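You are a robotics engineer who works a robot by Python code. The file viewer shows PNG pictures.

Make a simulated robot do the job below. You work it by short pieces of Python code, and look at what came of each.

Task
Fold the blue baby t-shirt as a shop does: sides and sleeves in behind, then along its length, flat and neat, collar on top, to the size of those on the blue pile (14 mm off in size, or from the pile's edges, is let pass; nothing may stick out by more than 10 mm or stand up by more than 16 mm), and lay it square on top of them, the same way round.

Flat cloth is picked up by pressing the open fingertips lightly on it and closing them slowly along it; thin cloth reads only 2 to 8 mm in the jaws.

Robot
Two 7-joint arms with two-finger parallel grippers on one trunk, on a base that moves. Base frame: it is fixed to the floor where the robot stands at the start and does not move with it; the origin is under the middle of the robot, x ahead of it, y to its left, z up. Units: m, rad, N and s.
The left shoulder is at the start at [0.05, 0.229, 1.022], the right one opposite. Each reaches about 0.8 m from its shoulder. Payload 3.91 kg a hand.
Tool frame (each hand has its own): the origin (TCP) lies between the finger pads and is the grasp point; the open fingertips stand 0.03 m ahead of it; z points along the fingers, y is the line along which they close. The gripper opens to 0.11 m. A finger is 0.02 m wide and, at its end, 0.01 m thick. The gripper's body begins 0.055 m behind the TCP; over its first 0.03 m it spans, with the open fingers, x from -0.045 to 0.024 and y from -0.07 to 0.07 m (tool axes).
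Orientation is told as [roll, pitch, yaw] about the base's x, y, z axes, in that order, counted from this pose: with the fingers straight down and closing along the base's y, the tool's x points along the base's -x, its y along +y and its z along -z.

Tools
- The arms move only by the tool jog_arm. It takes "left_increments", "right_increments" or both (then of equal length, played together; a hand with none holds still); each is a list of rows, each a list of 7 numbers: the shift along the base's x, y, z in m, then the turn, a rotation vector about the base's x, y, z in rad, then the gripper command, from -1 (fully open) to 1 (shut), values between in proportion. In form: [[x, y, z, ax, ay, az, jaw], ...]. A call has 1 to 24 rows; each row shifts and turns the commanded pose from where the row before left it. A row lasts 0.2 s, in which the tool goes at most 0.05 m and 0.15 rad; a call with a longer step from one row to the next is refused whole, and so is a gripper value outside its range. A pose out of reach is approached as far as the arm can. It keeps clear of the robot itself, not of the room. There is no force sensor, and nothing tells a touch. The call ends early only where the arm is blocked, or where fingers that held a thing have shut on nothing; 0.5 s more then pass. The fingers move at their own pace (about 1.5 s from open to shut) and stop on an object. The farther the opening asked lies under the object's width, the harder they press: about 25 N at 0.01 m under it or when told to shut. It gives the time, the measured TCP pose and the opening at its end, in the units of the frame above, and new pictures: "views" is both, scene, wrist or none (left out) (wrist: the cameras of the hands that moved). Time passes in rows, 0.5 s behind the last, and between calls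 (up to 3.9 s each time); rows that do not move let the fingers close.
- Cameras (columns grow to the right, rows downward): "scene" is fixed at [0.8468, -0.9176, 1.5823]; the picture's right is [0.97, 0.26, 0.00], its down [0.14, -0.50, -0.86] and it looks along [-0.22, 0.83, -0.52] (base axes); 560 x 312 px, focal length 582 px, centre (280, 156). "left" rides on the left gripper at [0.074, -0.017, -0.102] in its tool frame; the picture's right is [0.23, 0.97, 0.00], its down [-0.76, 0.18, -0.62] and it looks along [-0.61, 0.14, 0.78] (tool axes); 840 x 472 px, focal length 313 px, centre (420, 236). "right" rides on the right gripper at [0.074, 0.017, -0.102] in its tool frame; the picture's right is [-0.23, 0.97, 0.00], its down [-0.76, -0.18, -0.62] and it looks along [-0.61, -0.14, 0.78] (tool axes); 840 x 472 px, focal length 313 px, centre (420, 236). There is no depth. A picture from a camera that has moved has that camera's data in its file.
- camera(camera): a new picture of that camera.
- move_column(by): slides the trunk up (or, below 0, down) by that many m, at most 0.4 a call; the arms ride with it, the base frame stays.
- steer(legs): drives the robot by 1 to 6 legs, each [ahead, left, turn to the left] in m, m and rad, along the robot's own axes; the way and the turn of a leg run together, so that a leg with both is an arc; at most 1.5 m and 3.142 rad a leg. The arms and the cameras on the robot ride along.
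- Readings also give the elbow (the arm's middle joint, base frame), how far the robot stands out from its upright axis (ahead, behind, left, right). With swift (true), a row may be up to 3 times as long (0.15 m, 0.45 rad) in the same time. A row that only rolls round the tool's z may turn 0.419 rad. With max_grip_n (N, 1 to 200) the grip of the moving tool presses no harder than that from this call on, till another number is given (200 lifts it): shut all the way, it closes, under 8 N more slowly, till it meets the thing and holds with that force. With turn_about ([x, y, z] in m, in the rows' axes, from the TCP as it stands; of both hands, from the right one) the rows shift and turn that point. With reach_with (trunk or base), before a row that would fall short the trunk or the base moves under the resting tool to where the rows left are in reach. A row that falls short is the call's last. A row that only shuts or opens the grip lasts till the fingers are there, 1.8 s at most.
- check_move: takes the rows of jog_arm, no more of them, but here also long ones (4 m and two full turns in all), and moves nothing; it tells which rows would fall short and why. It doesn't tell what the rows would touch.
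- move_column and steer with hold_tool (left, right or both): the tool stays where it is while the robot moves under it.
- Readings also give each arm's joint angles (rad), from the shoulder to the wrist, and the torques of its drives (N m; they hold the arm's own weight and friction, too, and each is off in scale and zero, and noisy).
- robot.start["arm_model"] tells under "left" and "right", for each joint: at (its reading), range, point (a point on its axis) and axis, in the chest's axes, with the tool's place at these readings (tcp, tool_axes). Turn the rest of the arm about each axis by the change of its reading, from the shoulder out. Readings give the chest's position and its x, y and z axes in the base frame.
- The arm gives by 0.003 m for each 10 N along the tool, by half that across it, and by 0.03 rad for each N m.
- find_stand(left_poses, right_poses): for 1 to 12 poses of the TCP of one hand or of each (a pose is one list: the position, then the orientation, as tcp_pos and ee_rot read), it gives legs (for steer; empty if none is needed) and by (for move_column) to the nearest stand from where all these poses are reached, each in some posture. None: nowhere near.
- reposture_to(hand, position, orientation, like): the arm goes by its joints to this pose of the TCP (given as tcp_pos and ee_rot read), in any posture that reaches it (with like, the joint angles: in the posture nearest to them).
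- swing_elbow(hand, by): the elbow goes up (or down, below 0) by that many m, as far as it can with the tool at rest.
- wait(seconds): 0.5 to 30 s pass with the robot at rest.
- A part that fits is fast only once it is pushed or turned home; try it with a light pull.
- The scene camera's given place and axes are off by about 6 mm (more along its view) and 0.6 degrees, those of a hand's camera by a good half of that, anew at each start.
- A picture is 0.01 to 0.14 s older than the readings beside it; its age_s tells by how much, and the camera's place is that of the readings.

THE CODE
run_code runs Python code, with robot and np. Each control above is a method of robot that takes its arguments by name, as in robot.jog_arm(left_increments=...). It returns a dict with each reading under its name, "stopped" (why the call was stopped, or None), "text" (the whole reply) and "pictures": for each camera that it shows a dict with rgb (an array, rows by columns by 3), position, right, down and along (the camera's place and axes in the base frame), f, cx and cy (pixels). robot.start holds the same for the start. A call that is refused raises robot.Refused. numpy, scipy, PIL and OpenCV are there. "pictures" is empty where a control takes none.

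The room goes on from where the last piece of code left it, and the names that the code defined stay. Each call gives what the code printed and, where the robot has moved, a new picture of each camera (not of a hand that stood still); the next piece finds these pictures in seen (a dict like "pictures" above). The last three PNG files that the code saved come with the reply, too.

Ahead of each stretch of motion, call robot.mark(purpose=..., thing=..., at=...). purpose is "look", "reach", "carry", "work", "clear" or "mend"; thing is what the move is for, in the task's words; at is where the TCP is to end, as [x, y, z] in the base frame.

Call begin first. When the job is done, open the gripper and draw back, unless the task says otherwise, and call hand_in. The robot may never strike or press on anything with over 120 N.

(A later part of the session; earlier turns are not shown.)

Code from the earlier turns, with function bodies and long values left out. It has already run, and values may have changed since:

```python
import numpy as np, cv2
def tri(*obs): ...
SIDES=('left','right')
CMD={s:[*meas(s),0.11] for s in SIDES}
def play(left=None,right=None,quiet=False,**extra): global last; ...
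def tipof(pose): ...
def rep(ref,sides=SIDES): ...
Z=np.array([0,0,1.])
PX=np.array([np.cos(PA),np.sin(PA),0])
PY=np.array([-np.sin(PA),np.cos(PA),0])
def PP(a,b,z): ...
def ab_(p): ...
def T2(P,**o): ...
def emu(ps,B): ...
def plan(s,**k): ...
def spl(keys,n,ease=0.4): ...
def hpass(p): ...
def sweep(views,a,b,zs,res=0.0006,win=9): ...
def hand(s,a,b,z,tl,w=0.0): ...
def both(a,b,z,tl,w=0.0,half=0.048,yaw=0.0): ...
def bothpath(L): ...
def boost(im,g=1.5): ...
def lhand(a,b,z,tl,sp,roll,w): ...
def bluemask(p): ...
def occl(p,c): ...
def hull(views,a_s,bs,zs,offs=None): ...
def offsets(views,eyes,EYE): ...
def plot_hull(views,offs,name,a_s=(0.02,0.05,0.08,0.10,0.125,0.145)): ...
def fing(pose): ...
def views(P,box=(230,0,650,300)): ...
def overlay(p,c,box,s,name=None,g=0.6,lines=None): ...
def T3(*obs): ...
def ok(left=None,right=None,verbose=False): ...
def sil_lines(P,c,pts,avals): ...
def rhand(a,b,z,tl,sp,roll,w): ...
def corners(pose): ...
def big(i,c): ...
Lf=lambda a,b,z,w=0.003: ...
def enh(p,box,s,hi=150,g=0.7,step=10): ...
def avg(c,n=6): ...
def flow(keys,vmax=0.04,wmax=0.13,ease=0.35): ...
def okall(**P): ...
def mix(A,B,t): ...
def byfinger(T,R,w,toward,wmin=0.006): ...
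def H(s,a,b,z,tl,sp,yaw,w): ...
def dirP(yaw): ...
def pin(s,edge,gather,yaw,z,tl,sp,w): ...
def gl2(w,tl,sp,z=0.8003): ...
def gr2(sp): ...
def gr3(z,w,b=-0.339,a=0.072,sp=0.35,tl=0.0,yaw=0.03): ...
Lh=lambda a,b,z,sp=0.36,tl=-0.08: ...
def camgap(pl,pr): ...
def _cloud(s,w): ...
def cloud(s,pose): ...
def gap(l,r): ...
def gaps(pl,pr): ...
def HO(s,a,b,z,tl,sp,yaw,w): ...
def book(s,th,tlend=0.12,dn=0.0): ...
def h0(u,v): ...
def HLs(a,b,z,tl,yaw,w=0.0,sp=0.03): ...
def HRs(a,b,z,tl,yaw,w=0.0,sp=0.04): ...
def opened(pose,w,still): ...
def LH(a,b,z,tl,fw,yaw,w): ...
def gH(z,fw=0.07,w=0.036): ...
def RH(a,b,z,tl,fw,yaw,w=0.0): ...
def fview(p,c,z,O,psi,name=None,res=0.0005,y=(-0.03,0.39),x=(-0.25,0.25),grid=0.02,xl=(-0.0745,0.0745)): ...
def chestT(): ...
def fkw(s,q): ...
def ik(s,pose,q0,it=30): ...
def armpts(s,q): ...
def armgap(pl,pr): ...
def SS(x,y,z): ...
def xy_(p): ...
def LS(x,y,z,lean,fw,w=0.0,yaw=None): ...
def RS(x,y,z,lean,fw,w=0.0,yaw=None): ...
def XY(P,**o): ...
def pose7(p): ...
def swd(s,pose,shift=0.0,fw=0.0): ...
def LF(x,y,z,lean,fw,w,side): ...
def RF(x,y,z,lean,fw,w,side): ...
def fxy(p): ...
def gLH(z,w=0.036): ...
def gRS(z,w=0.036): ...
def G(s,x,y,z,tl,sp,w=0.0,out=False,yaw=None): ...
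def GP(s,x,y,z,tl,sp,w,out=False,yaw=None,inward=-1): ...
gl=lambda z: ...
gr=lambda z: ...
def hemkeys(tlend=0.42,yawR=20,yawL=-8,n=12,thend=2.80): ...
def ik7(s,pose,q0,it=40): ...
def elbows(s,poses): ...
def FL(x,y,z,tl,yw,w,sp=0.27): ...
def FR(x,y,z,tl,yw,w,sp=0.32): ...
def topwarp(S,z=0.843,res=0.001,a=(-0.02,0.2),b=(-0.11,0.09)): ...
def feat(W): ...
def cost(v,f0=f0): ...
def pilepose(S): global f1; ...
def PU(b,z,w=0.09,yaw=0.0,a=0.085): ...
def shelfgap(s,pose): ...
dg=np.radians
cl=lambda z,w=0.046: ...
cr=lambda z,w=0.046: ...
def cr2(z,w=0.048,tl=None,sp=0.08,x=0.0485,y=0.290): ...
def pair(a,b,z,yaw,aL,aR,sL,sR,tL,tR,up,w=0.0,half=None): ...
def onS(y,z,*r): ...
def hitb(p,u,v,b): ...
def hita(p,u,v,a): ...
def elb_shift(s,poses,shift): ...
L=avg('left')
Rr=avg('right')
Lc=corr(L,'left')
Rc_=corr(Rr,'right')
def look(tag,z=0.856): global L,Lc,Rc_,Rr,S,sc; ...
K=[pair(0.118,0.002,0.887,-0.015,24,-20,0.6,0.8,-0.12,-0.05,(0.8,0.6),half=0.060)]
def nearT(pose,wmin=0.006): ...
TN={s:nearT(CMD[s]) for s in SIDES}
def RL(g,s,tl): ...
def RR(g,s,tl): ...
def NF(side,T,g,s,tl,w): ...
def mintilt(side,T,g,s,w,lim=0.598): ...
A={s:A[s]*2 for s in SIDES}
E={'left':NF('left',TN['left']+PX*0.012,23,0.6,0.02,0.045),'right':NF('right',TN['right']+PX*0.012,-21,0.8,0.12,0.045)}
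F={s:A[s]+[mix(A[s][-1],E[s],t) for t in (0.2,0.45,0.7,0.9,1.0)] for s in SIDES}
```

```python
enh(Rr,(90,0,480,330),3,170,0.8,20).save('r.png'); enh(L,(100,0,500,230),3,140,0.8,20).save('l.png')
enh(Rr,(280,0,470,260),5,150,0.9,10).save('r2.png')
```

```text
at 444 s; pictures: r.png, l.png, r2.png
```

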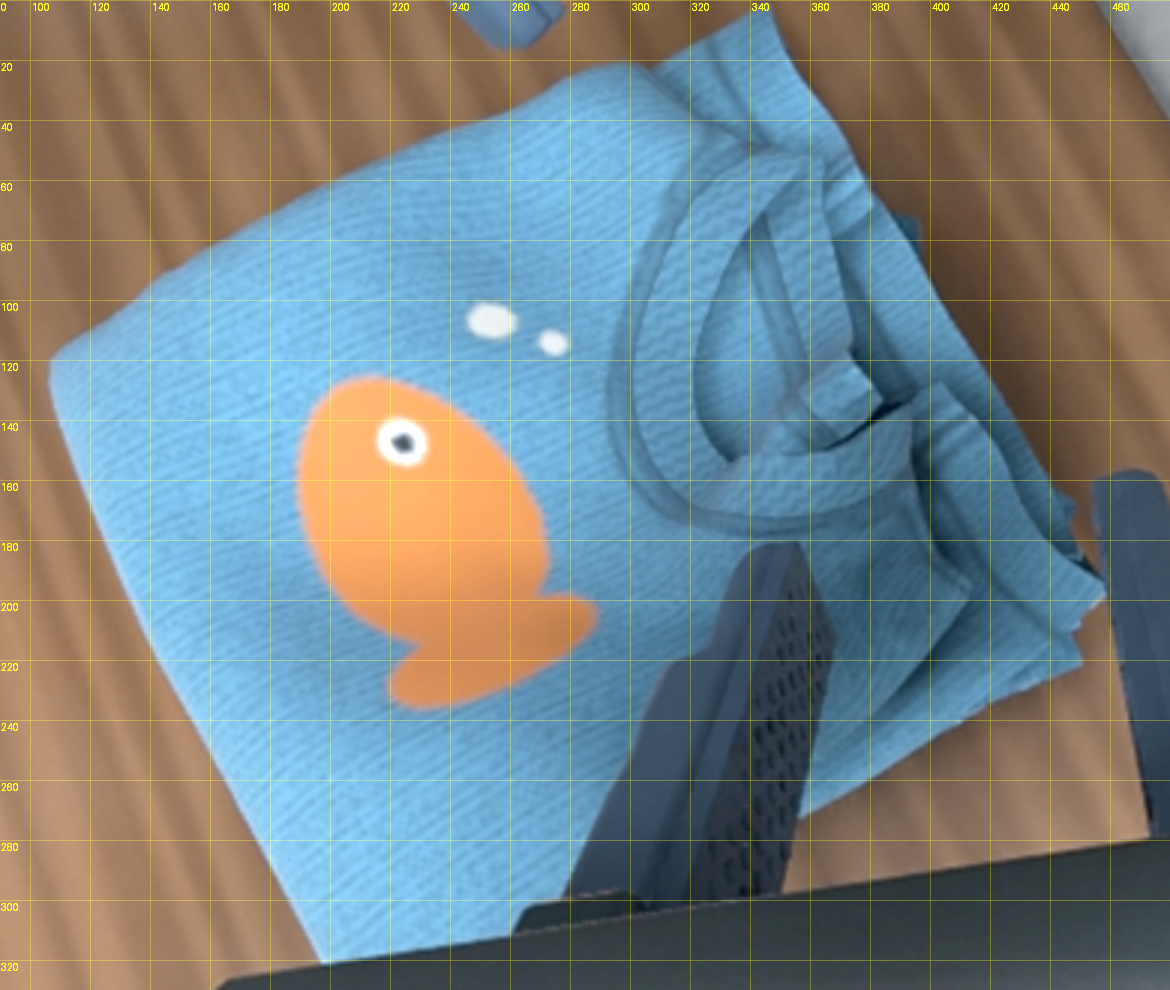

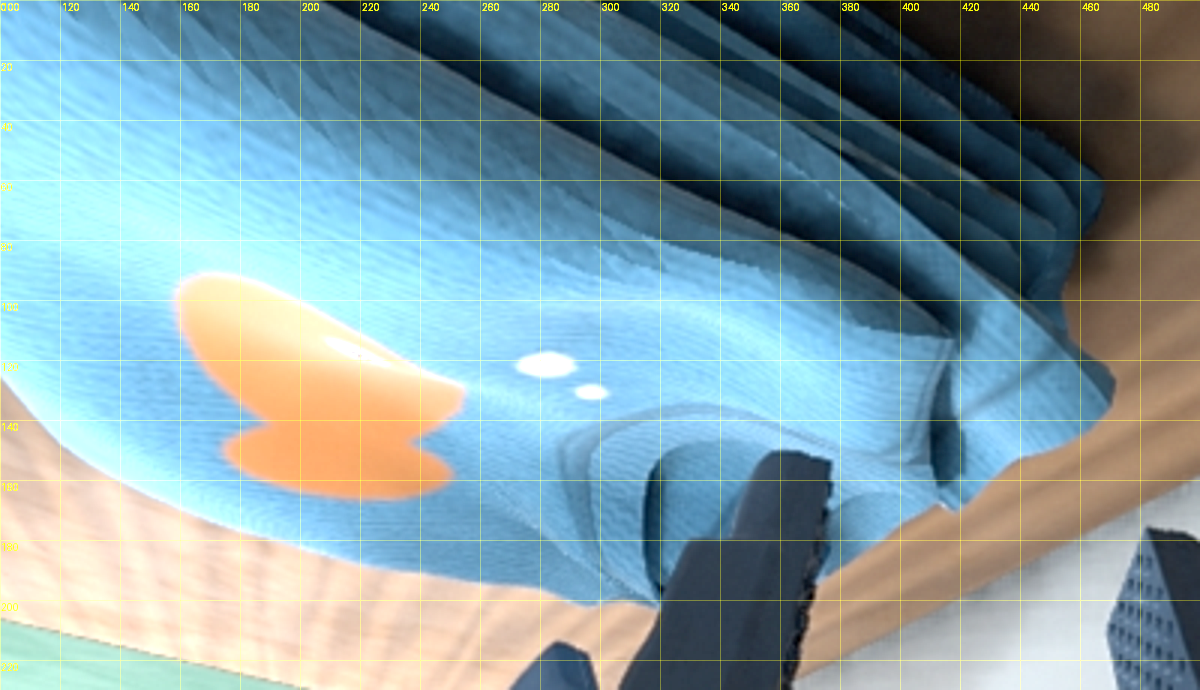

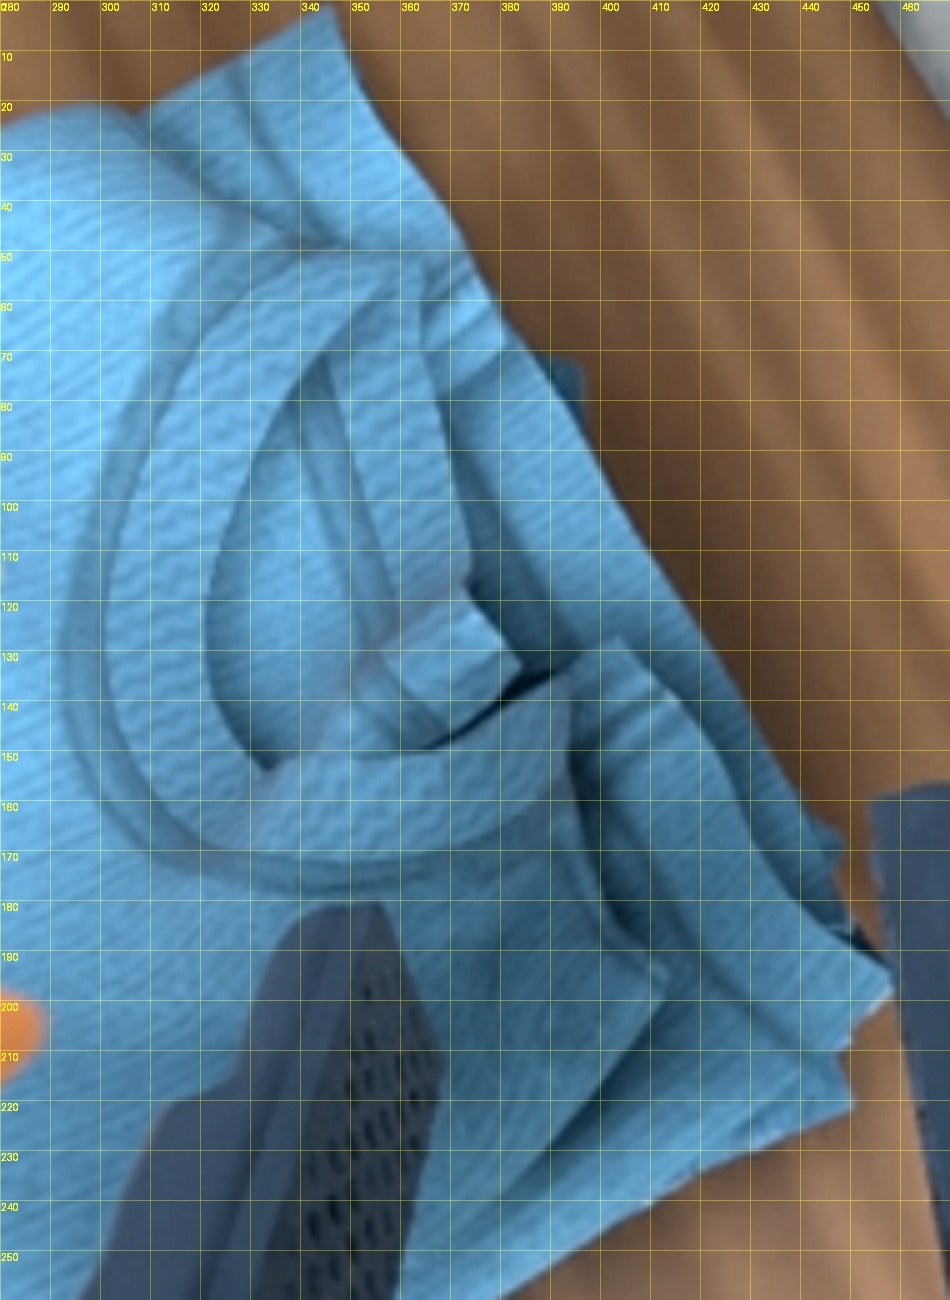

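```python
pts={'eye':((223.7,147.5),(220,118)),'bub1':((253.5,107),(282,121.3)),'bub2':((274.5,114.5),(297,130.7)),
'tail near':((219,227),(173.5,150)),'tail far':((289,204),(251,157)),'notch near':((229,215),(190,141)),'notch far':((270,197),(236,147)),
'L collar tip':((363,52),(417,169)),'L hem corner':((346,1),(471,131)),'neck seam low':((292,125),(286,152))}
for k,(r_,l_) in pts.items():
    X,e=tri((Rc_,*r_),(Lc,*l_));print(k,ab_(X).round(4),np.round(e,4))
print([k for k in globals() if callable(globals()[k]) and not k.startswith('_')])
```

```text
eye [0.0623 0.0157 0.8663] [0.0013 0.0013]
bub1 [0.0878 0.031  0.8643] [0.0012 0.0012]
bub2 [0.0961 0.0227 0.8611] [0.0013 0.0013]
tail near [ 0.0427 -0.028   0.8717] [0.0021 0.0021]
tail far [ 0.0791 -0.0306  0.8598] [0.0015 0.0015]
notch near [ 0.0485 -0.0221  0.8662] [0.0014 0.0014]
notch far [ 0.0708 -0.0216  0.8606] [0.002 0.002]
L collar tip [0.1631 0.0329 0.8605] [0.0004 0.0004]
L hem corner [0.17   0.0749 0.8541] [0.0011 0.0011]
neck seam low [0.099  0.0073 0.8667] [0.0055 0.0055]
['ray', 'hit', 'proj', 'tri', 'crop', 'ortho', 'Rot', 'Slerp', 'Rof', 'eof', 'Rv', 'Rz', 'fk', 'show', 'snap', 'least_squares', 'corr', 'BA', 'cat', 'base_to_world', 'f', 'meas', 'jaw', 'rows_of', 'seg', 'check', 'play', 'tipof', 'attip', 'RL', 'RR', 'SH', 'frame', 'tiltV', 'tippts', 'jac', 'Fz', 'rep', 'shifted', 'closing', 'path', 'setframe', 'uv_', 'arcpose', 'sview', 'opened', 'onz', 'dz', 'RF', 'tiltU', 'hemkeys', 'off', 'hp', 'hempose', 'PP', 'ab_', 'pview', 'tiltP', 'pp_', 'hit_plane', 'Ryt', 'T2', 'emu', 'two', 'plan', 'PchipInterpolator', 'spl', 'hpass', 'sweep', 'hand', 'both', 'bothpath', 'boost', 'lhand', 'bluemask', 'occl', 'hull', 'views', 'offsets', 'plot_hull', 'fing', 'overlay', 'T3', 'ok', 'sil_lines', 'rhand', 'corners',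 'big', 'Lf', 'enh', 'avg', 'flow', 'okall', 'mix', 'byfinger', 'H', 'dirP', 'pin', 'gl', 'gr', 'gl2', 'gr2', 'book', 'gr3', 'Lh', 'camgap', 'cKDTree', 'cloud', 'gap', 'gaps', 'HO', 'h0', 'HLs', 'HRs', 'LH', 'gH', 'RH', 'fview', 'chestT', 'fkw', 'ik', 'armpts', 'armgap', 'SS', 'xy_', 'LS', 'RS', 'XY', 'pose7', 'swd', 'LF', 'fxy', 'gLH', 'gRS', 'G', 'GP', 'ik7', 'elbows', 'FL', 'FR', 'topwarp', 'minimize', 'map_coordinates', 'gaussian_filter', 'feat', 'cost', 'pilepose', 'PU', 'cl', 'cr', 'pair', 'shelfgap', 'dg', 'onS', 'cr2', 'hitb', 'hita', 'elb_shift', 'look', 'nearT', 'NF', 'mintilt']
at 444 s; pictures: none, as the robot has not moved
```

```python
R1=Rr; ref=last
T0=PP(0.136,-0.037,0.858)
tl=mintilt('right',T0,-21,0.72,0.045,0.596);print(tl)
P0=NF('right',T0,-21,0.72,tl,0.045); Pm=NF('right',PP(0.133,-0.039,0.874),-21,0.74,tl-0.04,0.045)
print(fing(P0),gap(CMD['left'],P0),swd('right',Pm))
F=flow({'right':[Pm,P0]},vmax=0.008,wmax=0.05,ease=0.6)
robot.mark(purpose='mend',thing='right shoulder of the folded t-shirt, to open a pleat at the collar',at=[float(x) for x in P0[0]+PY*-0.015])
if okall(**F):
    r=play(**F); look('sh1'); rep(ref,['right'])
    enh(Rr,(200,0,520,300),4,170,0.8,20).save('r.png')
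```

```text
0.4200000000000007
[array([ 0.136, -0.037,  0.858]), array([ 0.1829, -0.055 ,  0.8804])] 0.0785278052218431 0.5939917974330059
t 446.4 stopped None base [0.3658, 0.0837, -0.064] chest [0.3628, 0.0856, 1.0212] out [0.71, 0.3, 0.47, 0.3]
left [1.0416, 0.3609, 0.9125] [0.021, -0.599, -1.243] w 0.0458 elb [0.707, 0.445, 1.0189]
   q [1.531, 0.564, -1.117, 0.557, -1.408, 1.527, 1.957] tau [16.21, 0.26, 2.81, 1.25, 0.47, 0.0, 0.1]
right [1.033, 0.2164, 0.8898] [0.541, 0.64, -1.635] w 0.0451 elb [0.699, -0.068, 1.0341]
   q [1.625, -0.251, -1.742, 0.586, -1.443, 0.702, -0.529] tau [12.17, 1.09, 4.84, -1.41, 0.02, -0.48, 0.1]
right meas-cmd [-0.      0.0002 -0.    ] [-0.006 -0.004  0.013]
cams [0.08  0.182 0.956] [ 0.107 -0.061  1.013]
right tip z cmd 0.8692 meas 0.8692 d [-0.      0.0002 -0.    ] Fz -0.0 [12.17, 1.09, 4.84, -1.41, 0.02, -0.48, 0.1] w 0.0451
at 446 s; pictures: scene, right, s.png, p.png, r.png
```

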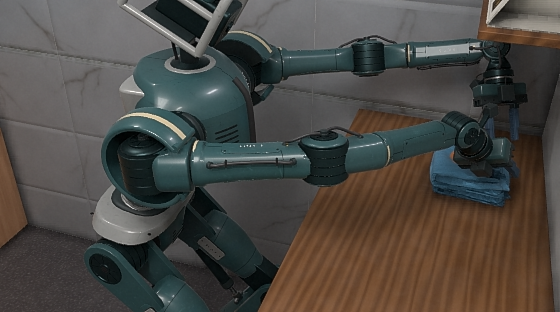

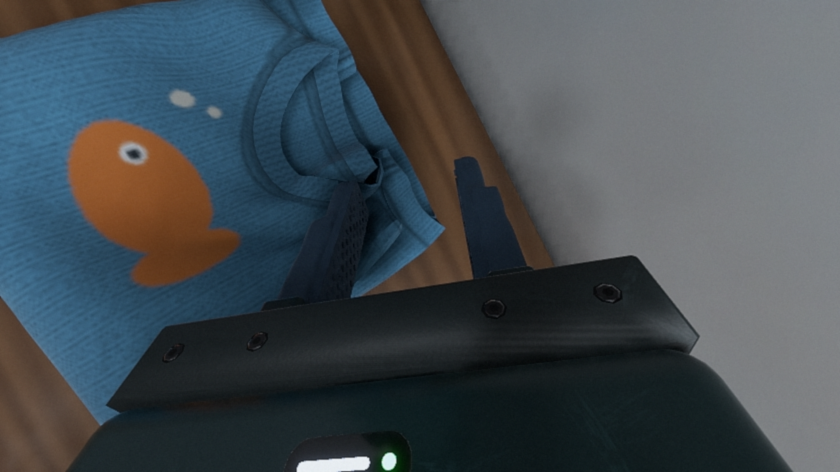

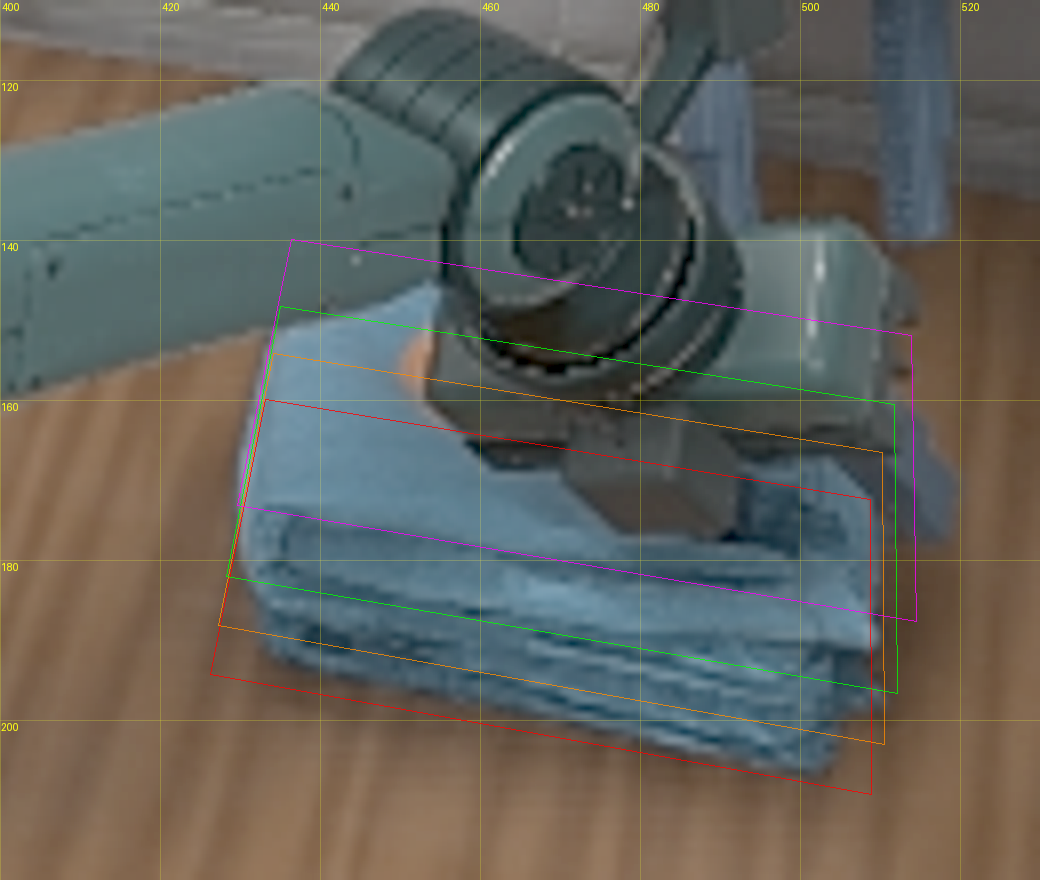

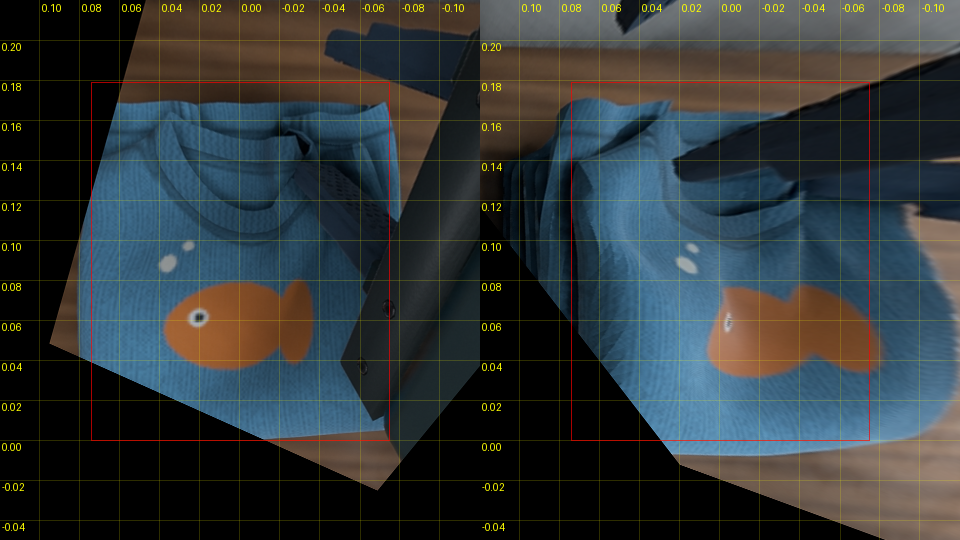

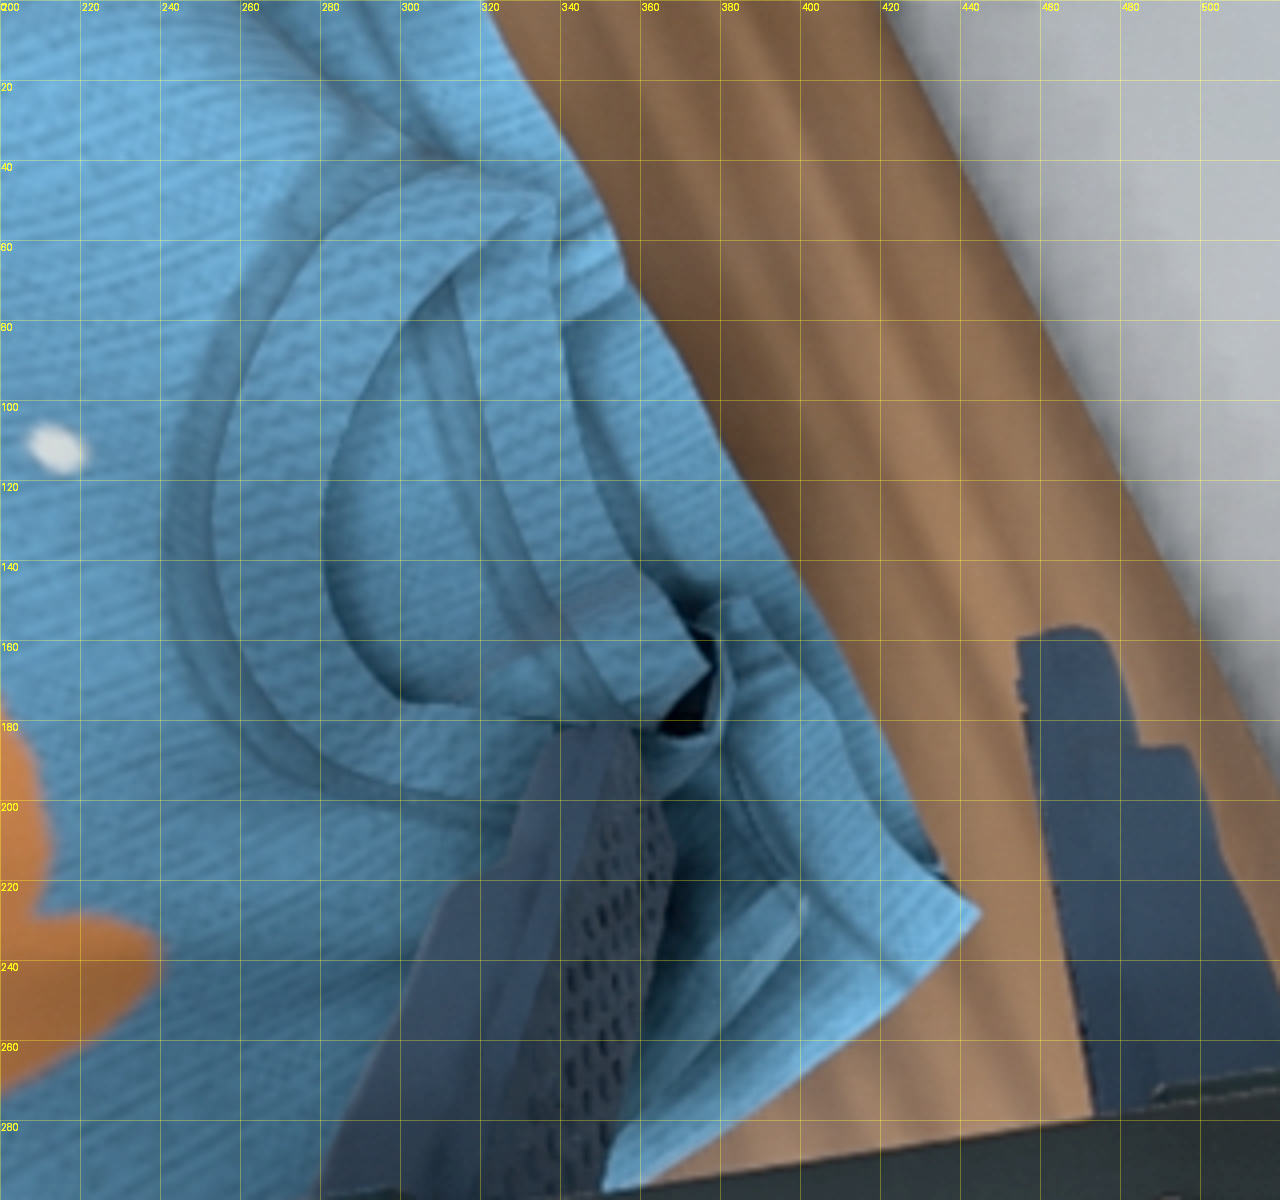

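```python
R2=Rr
P1=[CMD['right'][0]-PY*0.009,CMD['right'][1],CMD['right'][2]]
F=flow({'right':[P1]},vmax=0.003,wmax=0.05,ease=0.5)
if okall(**F):
    r=play(**F,quiet=True); look('sh2'); rep(ref,['right'])
    enh(Rr,(200,0,520,300),4,170,0.8,20).save('r.png')
```

```text
cams [0.08  0.182 0.956] [ 0.108 -0.071  1.013]
right tip z cmd 0.8692 meas 0.8692 d [ 0.0005 -0.0001 -0.    ] Fz -0.4 [11.9, 0.38, 5.64, -1.72, 0.02, -0.39, 0.01] w 0.0451
at 448 s; pictures: scene, right, s.png, p.png, r.png
```

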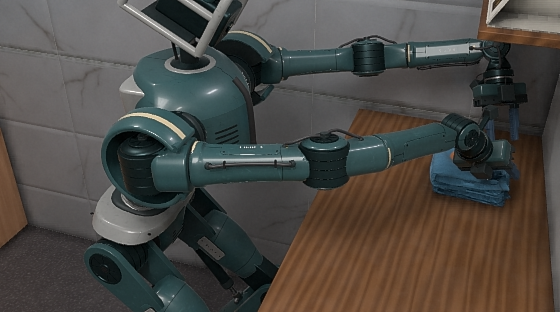

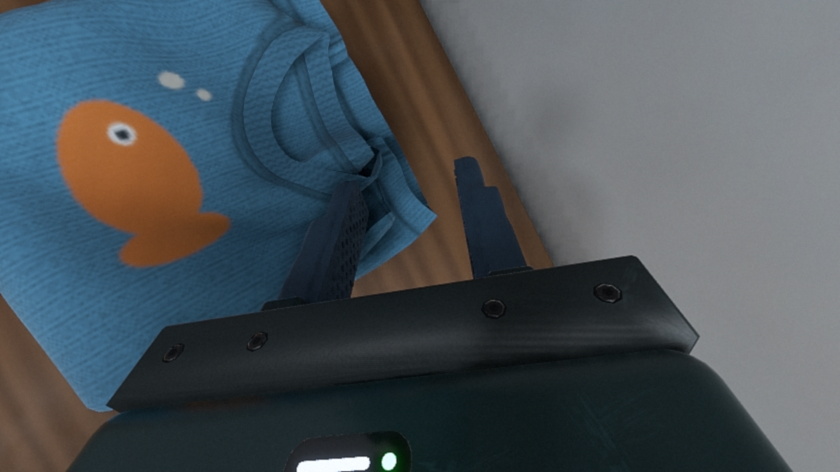

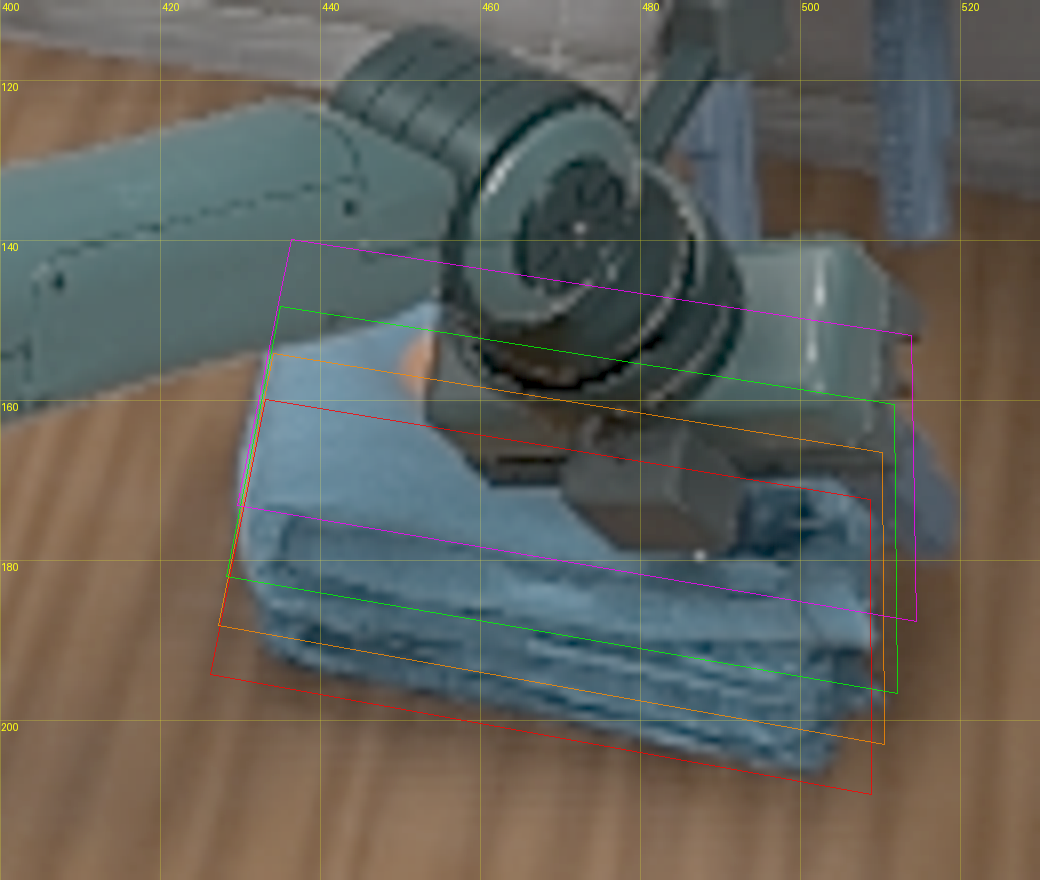

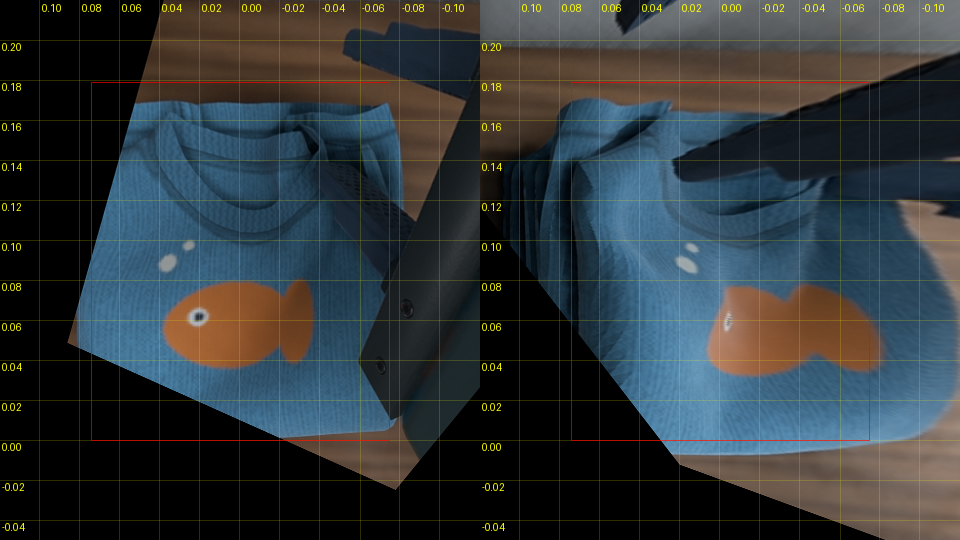

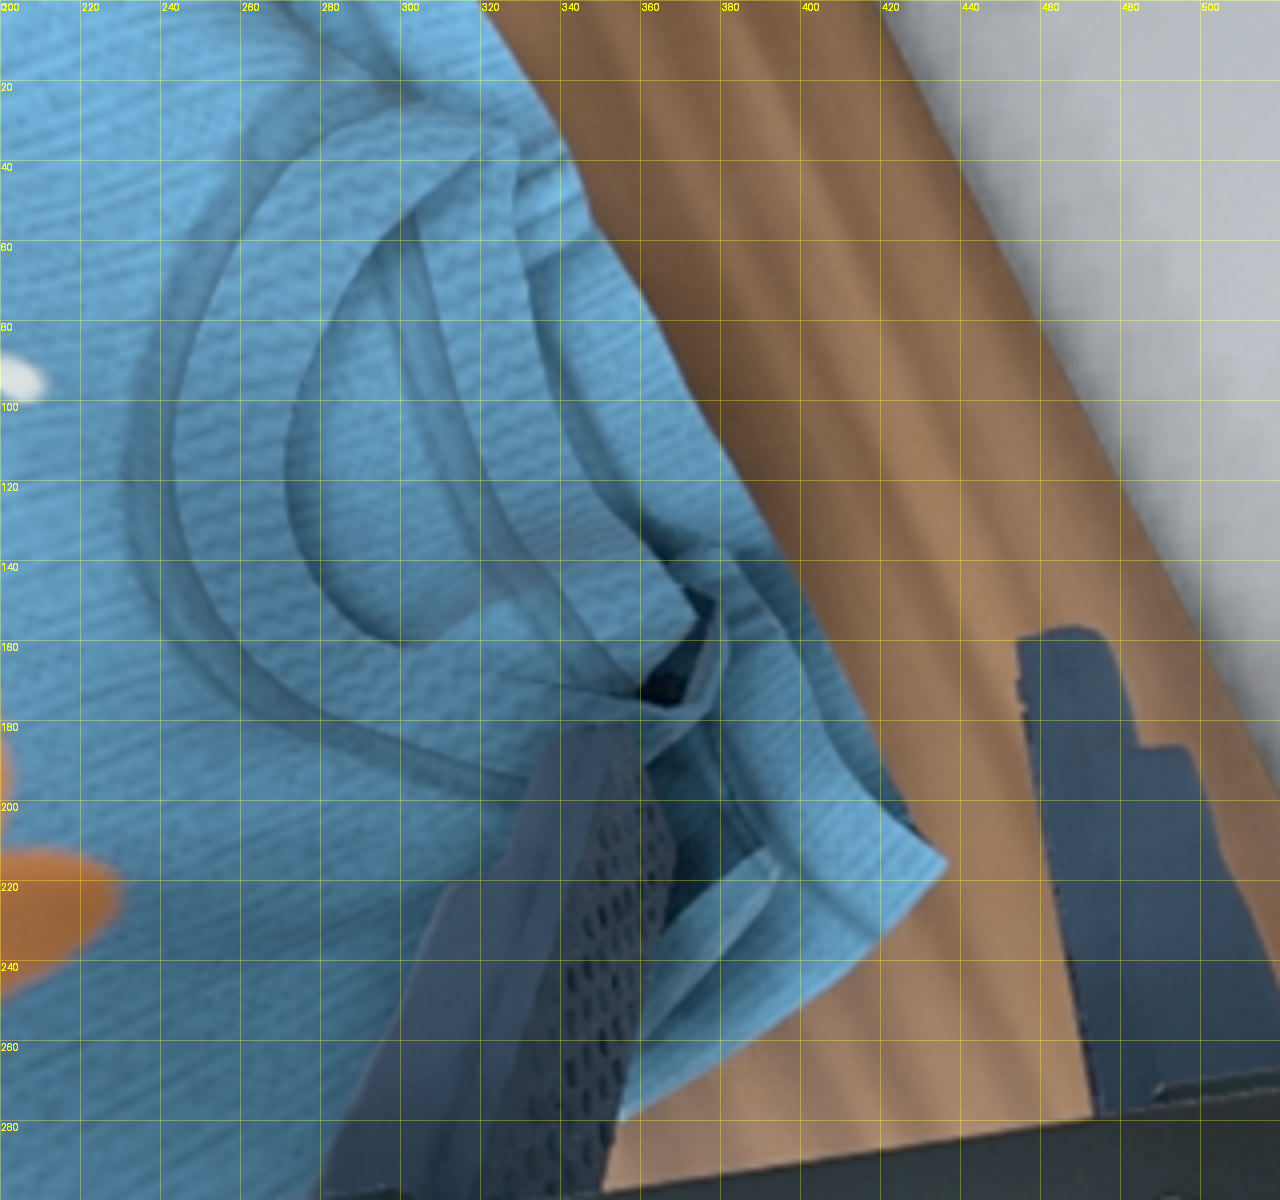

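```python
R3=Rr
P1=[CMD['right'][0]-PY*0.010+PX*0.001,CMD['right'][1],CMD['right'][2]]
F=flow({'right':[P1]},vmax=0.003,wmax=0.05,ease=0.5)
if okall(**F):
    r=play(**F,quiet=True); look('sh3'); rep(ref,['right'])
    enh(Rr,(200,0,520,300),4,170,0.8,20).save('r.png')
```

```text
cams [0.08  0.182 0.956] [ 0.108 -0.08   1.012]
right tip z cmd 0.8692 meas 0.8690 d [-0.0001  0.0001 -0.0002] Fz -1.2 [12.03, 0.87, 6.05, -2.15, -0.06, -0.43, 0.06] w 0.0451
at 454 s; pictures: scene, right, s.png, p.png, r.png
```

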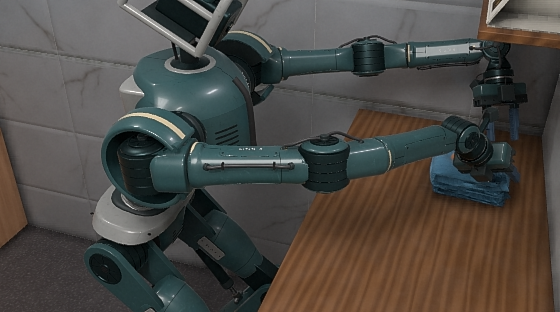

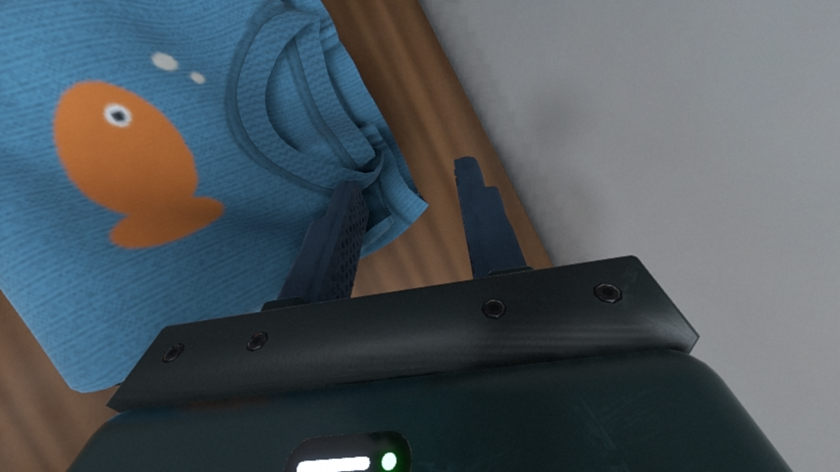

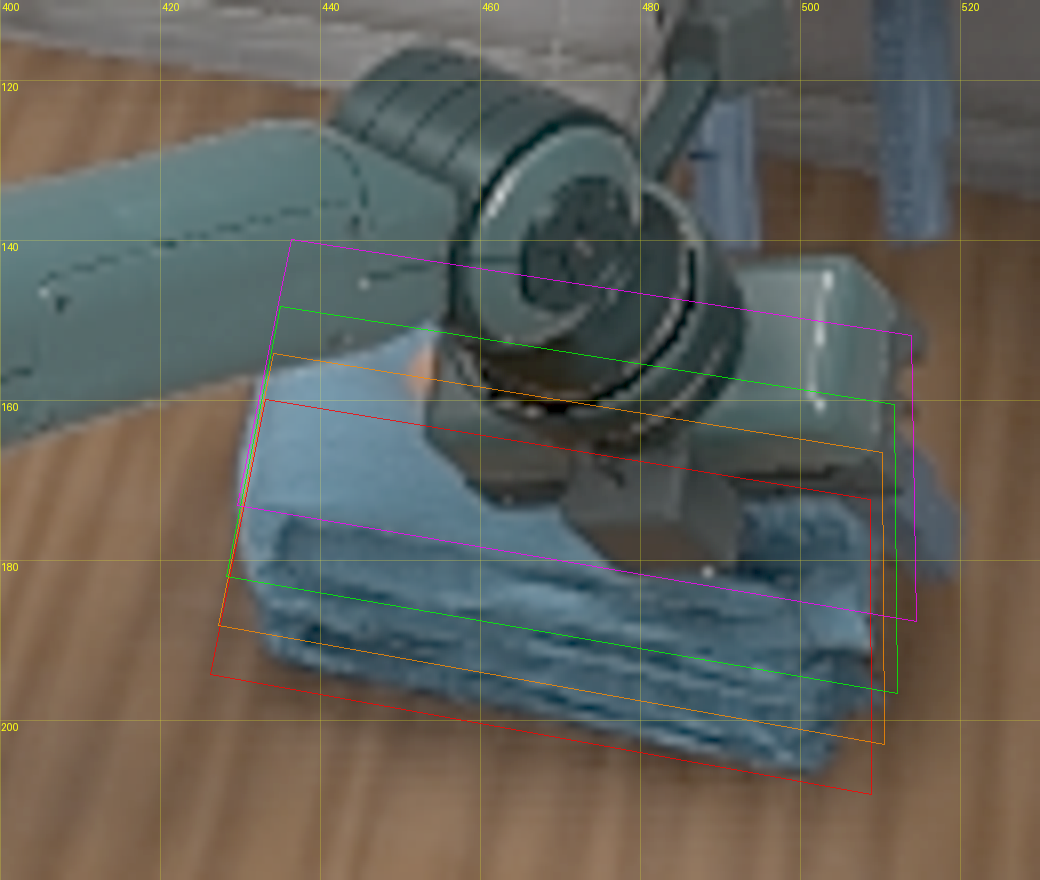

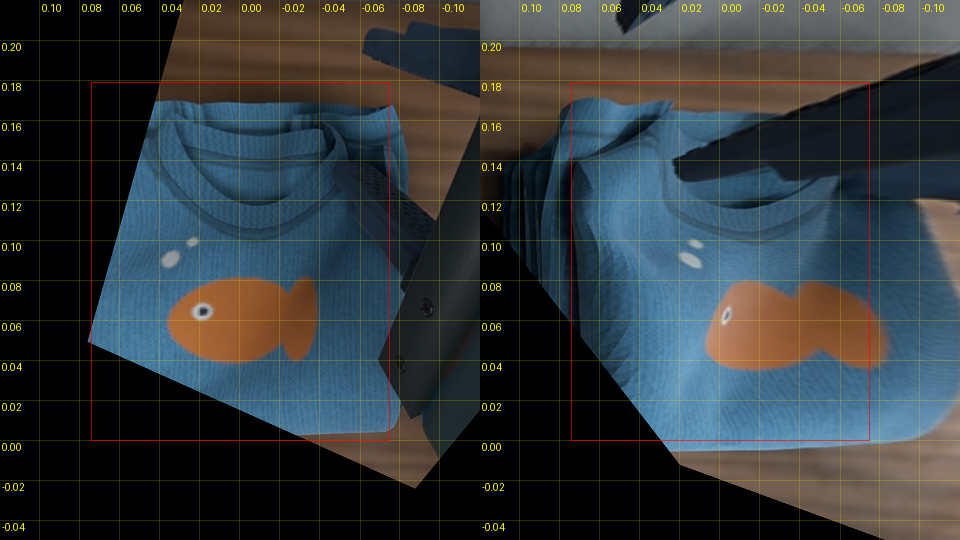

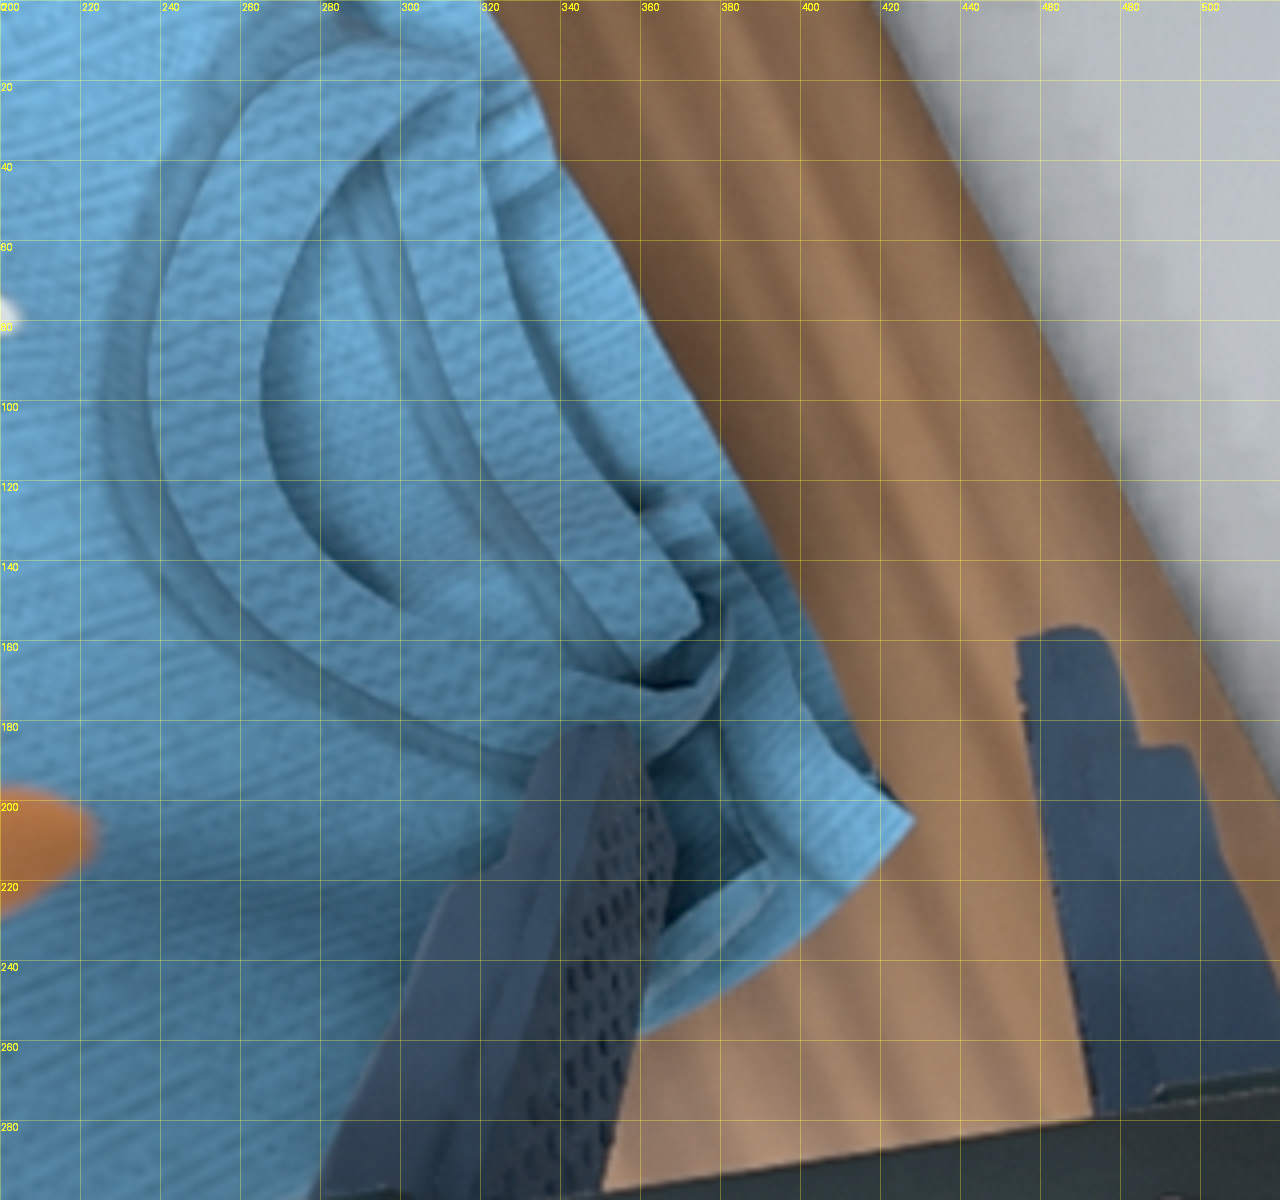

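```python
Pu=[CMD['right'][0]+Z*0.016,CMD['right'][1],0.045]
Pe=H('right',0.095,-0.105,0.915,0.15,0.68,dg(-8),0.045)
F=flow({'right':[Pu,Pe]},vmax=0.016,wmax=0.08,ease=0.7)
print(np.round([ab_(nearT(p)) for p in F['right']],3),np.round([swd('right',p) for p in F['right']],3))
robot.mark(purpose='clear',thing='folded blue baby t-shirt on the blue pile',at=[float(x) for x in Pe[0]])
if okall(**F):
    r=play(**F); look('sh4')
    enh(Rr,(160,0,560,280),3,170,0.8,20).save('r.png')
```

```text
[[ 0.137 -0.056  0.865]
 [ 0.137 -0.056  0.875]
 [ 0.132 -0.058  0.884]
 [ 0.122 -0.064  0.894]
 [ 0.108 -0.073  0.902]
 [ 0.092 -0.084  0.907]
 [ 0.077 -0.095  0.91 ]
 [ 0.068 -0.101  0.911]] [0.587 0.587 0.592 0.592 0.588 0.581 0.573 0.567]
t 456.5 stopped None base [0.3658, 0.0837, -0.064] chest [0.3629, 0.0856, 1.0211] out [0.71, 0.3, 0.47, 0.3]
left [1.0417, 0.361, 0.9124] [0.021, -0.599, -1.243] w 0.0458 elb [0.707, 0.445, 1.0189]
   q [1.531, 0.564, -1.117, 0.557, -1.408, 1.527, 1.957] tau [16.43, 0.18, 2.81, 1.25, 0.46, 0.01, 0.13]
right [0.9739, 0.1574, 0.9376] [0.201, 0.675, -1.635] w 0.0451 elb [0.7082, -0.1577, 1.0551]
   q [1.679, 0.044, -1.55, 0.906, -1.211, 1.016, -0.702] tau [12.22, -0.16, 7.87, -1.61, 0.26, -0.27, -0.02]
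right meas-cmd [-0.0008  0.     -0.0005] [ 0.004 -0.007  0.007]
cams [0.08  0.182 0.956] [ 0.087 -0.132  1.065]
at 456 s; pictures: scene, right, s.png, p.png, r.png
```

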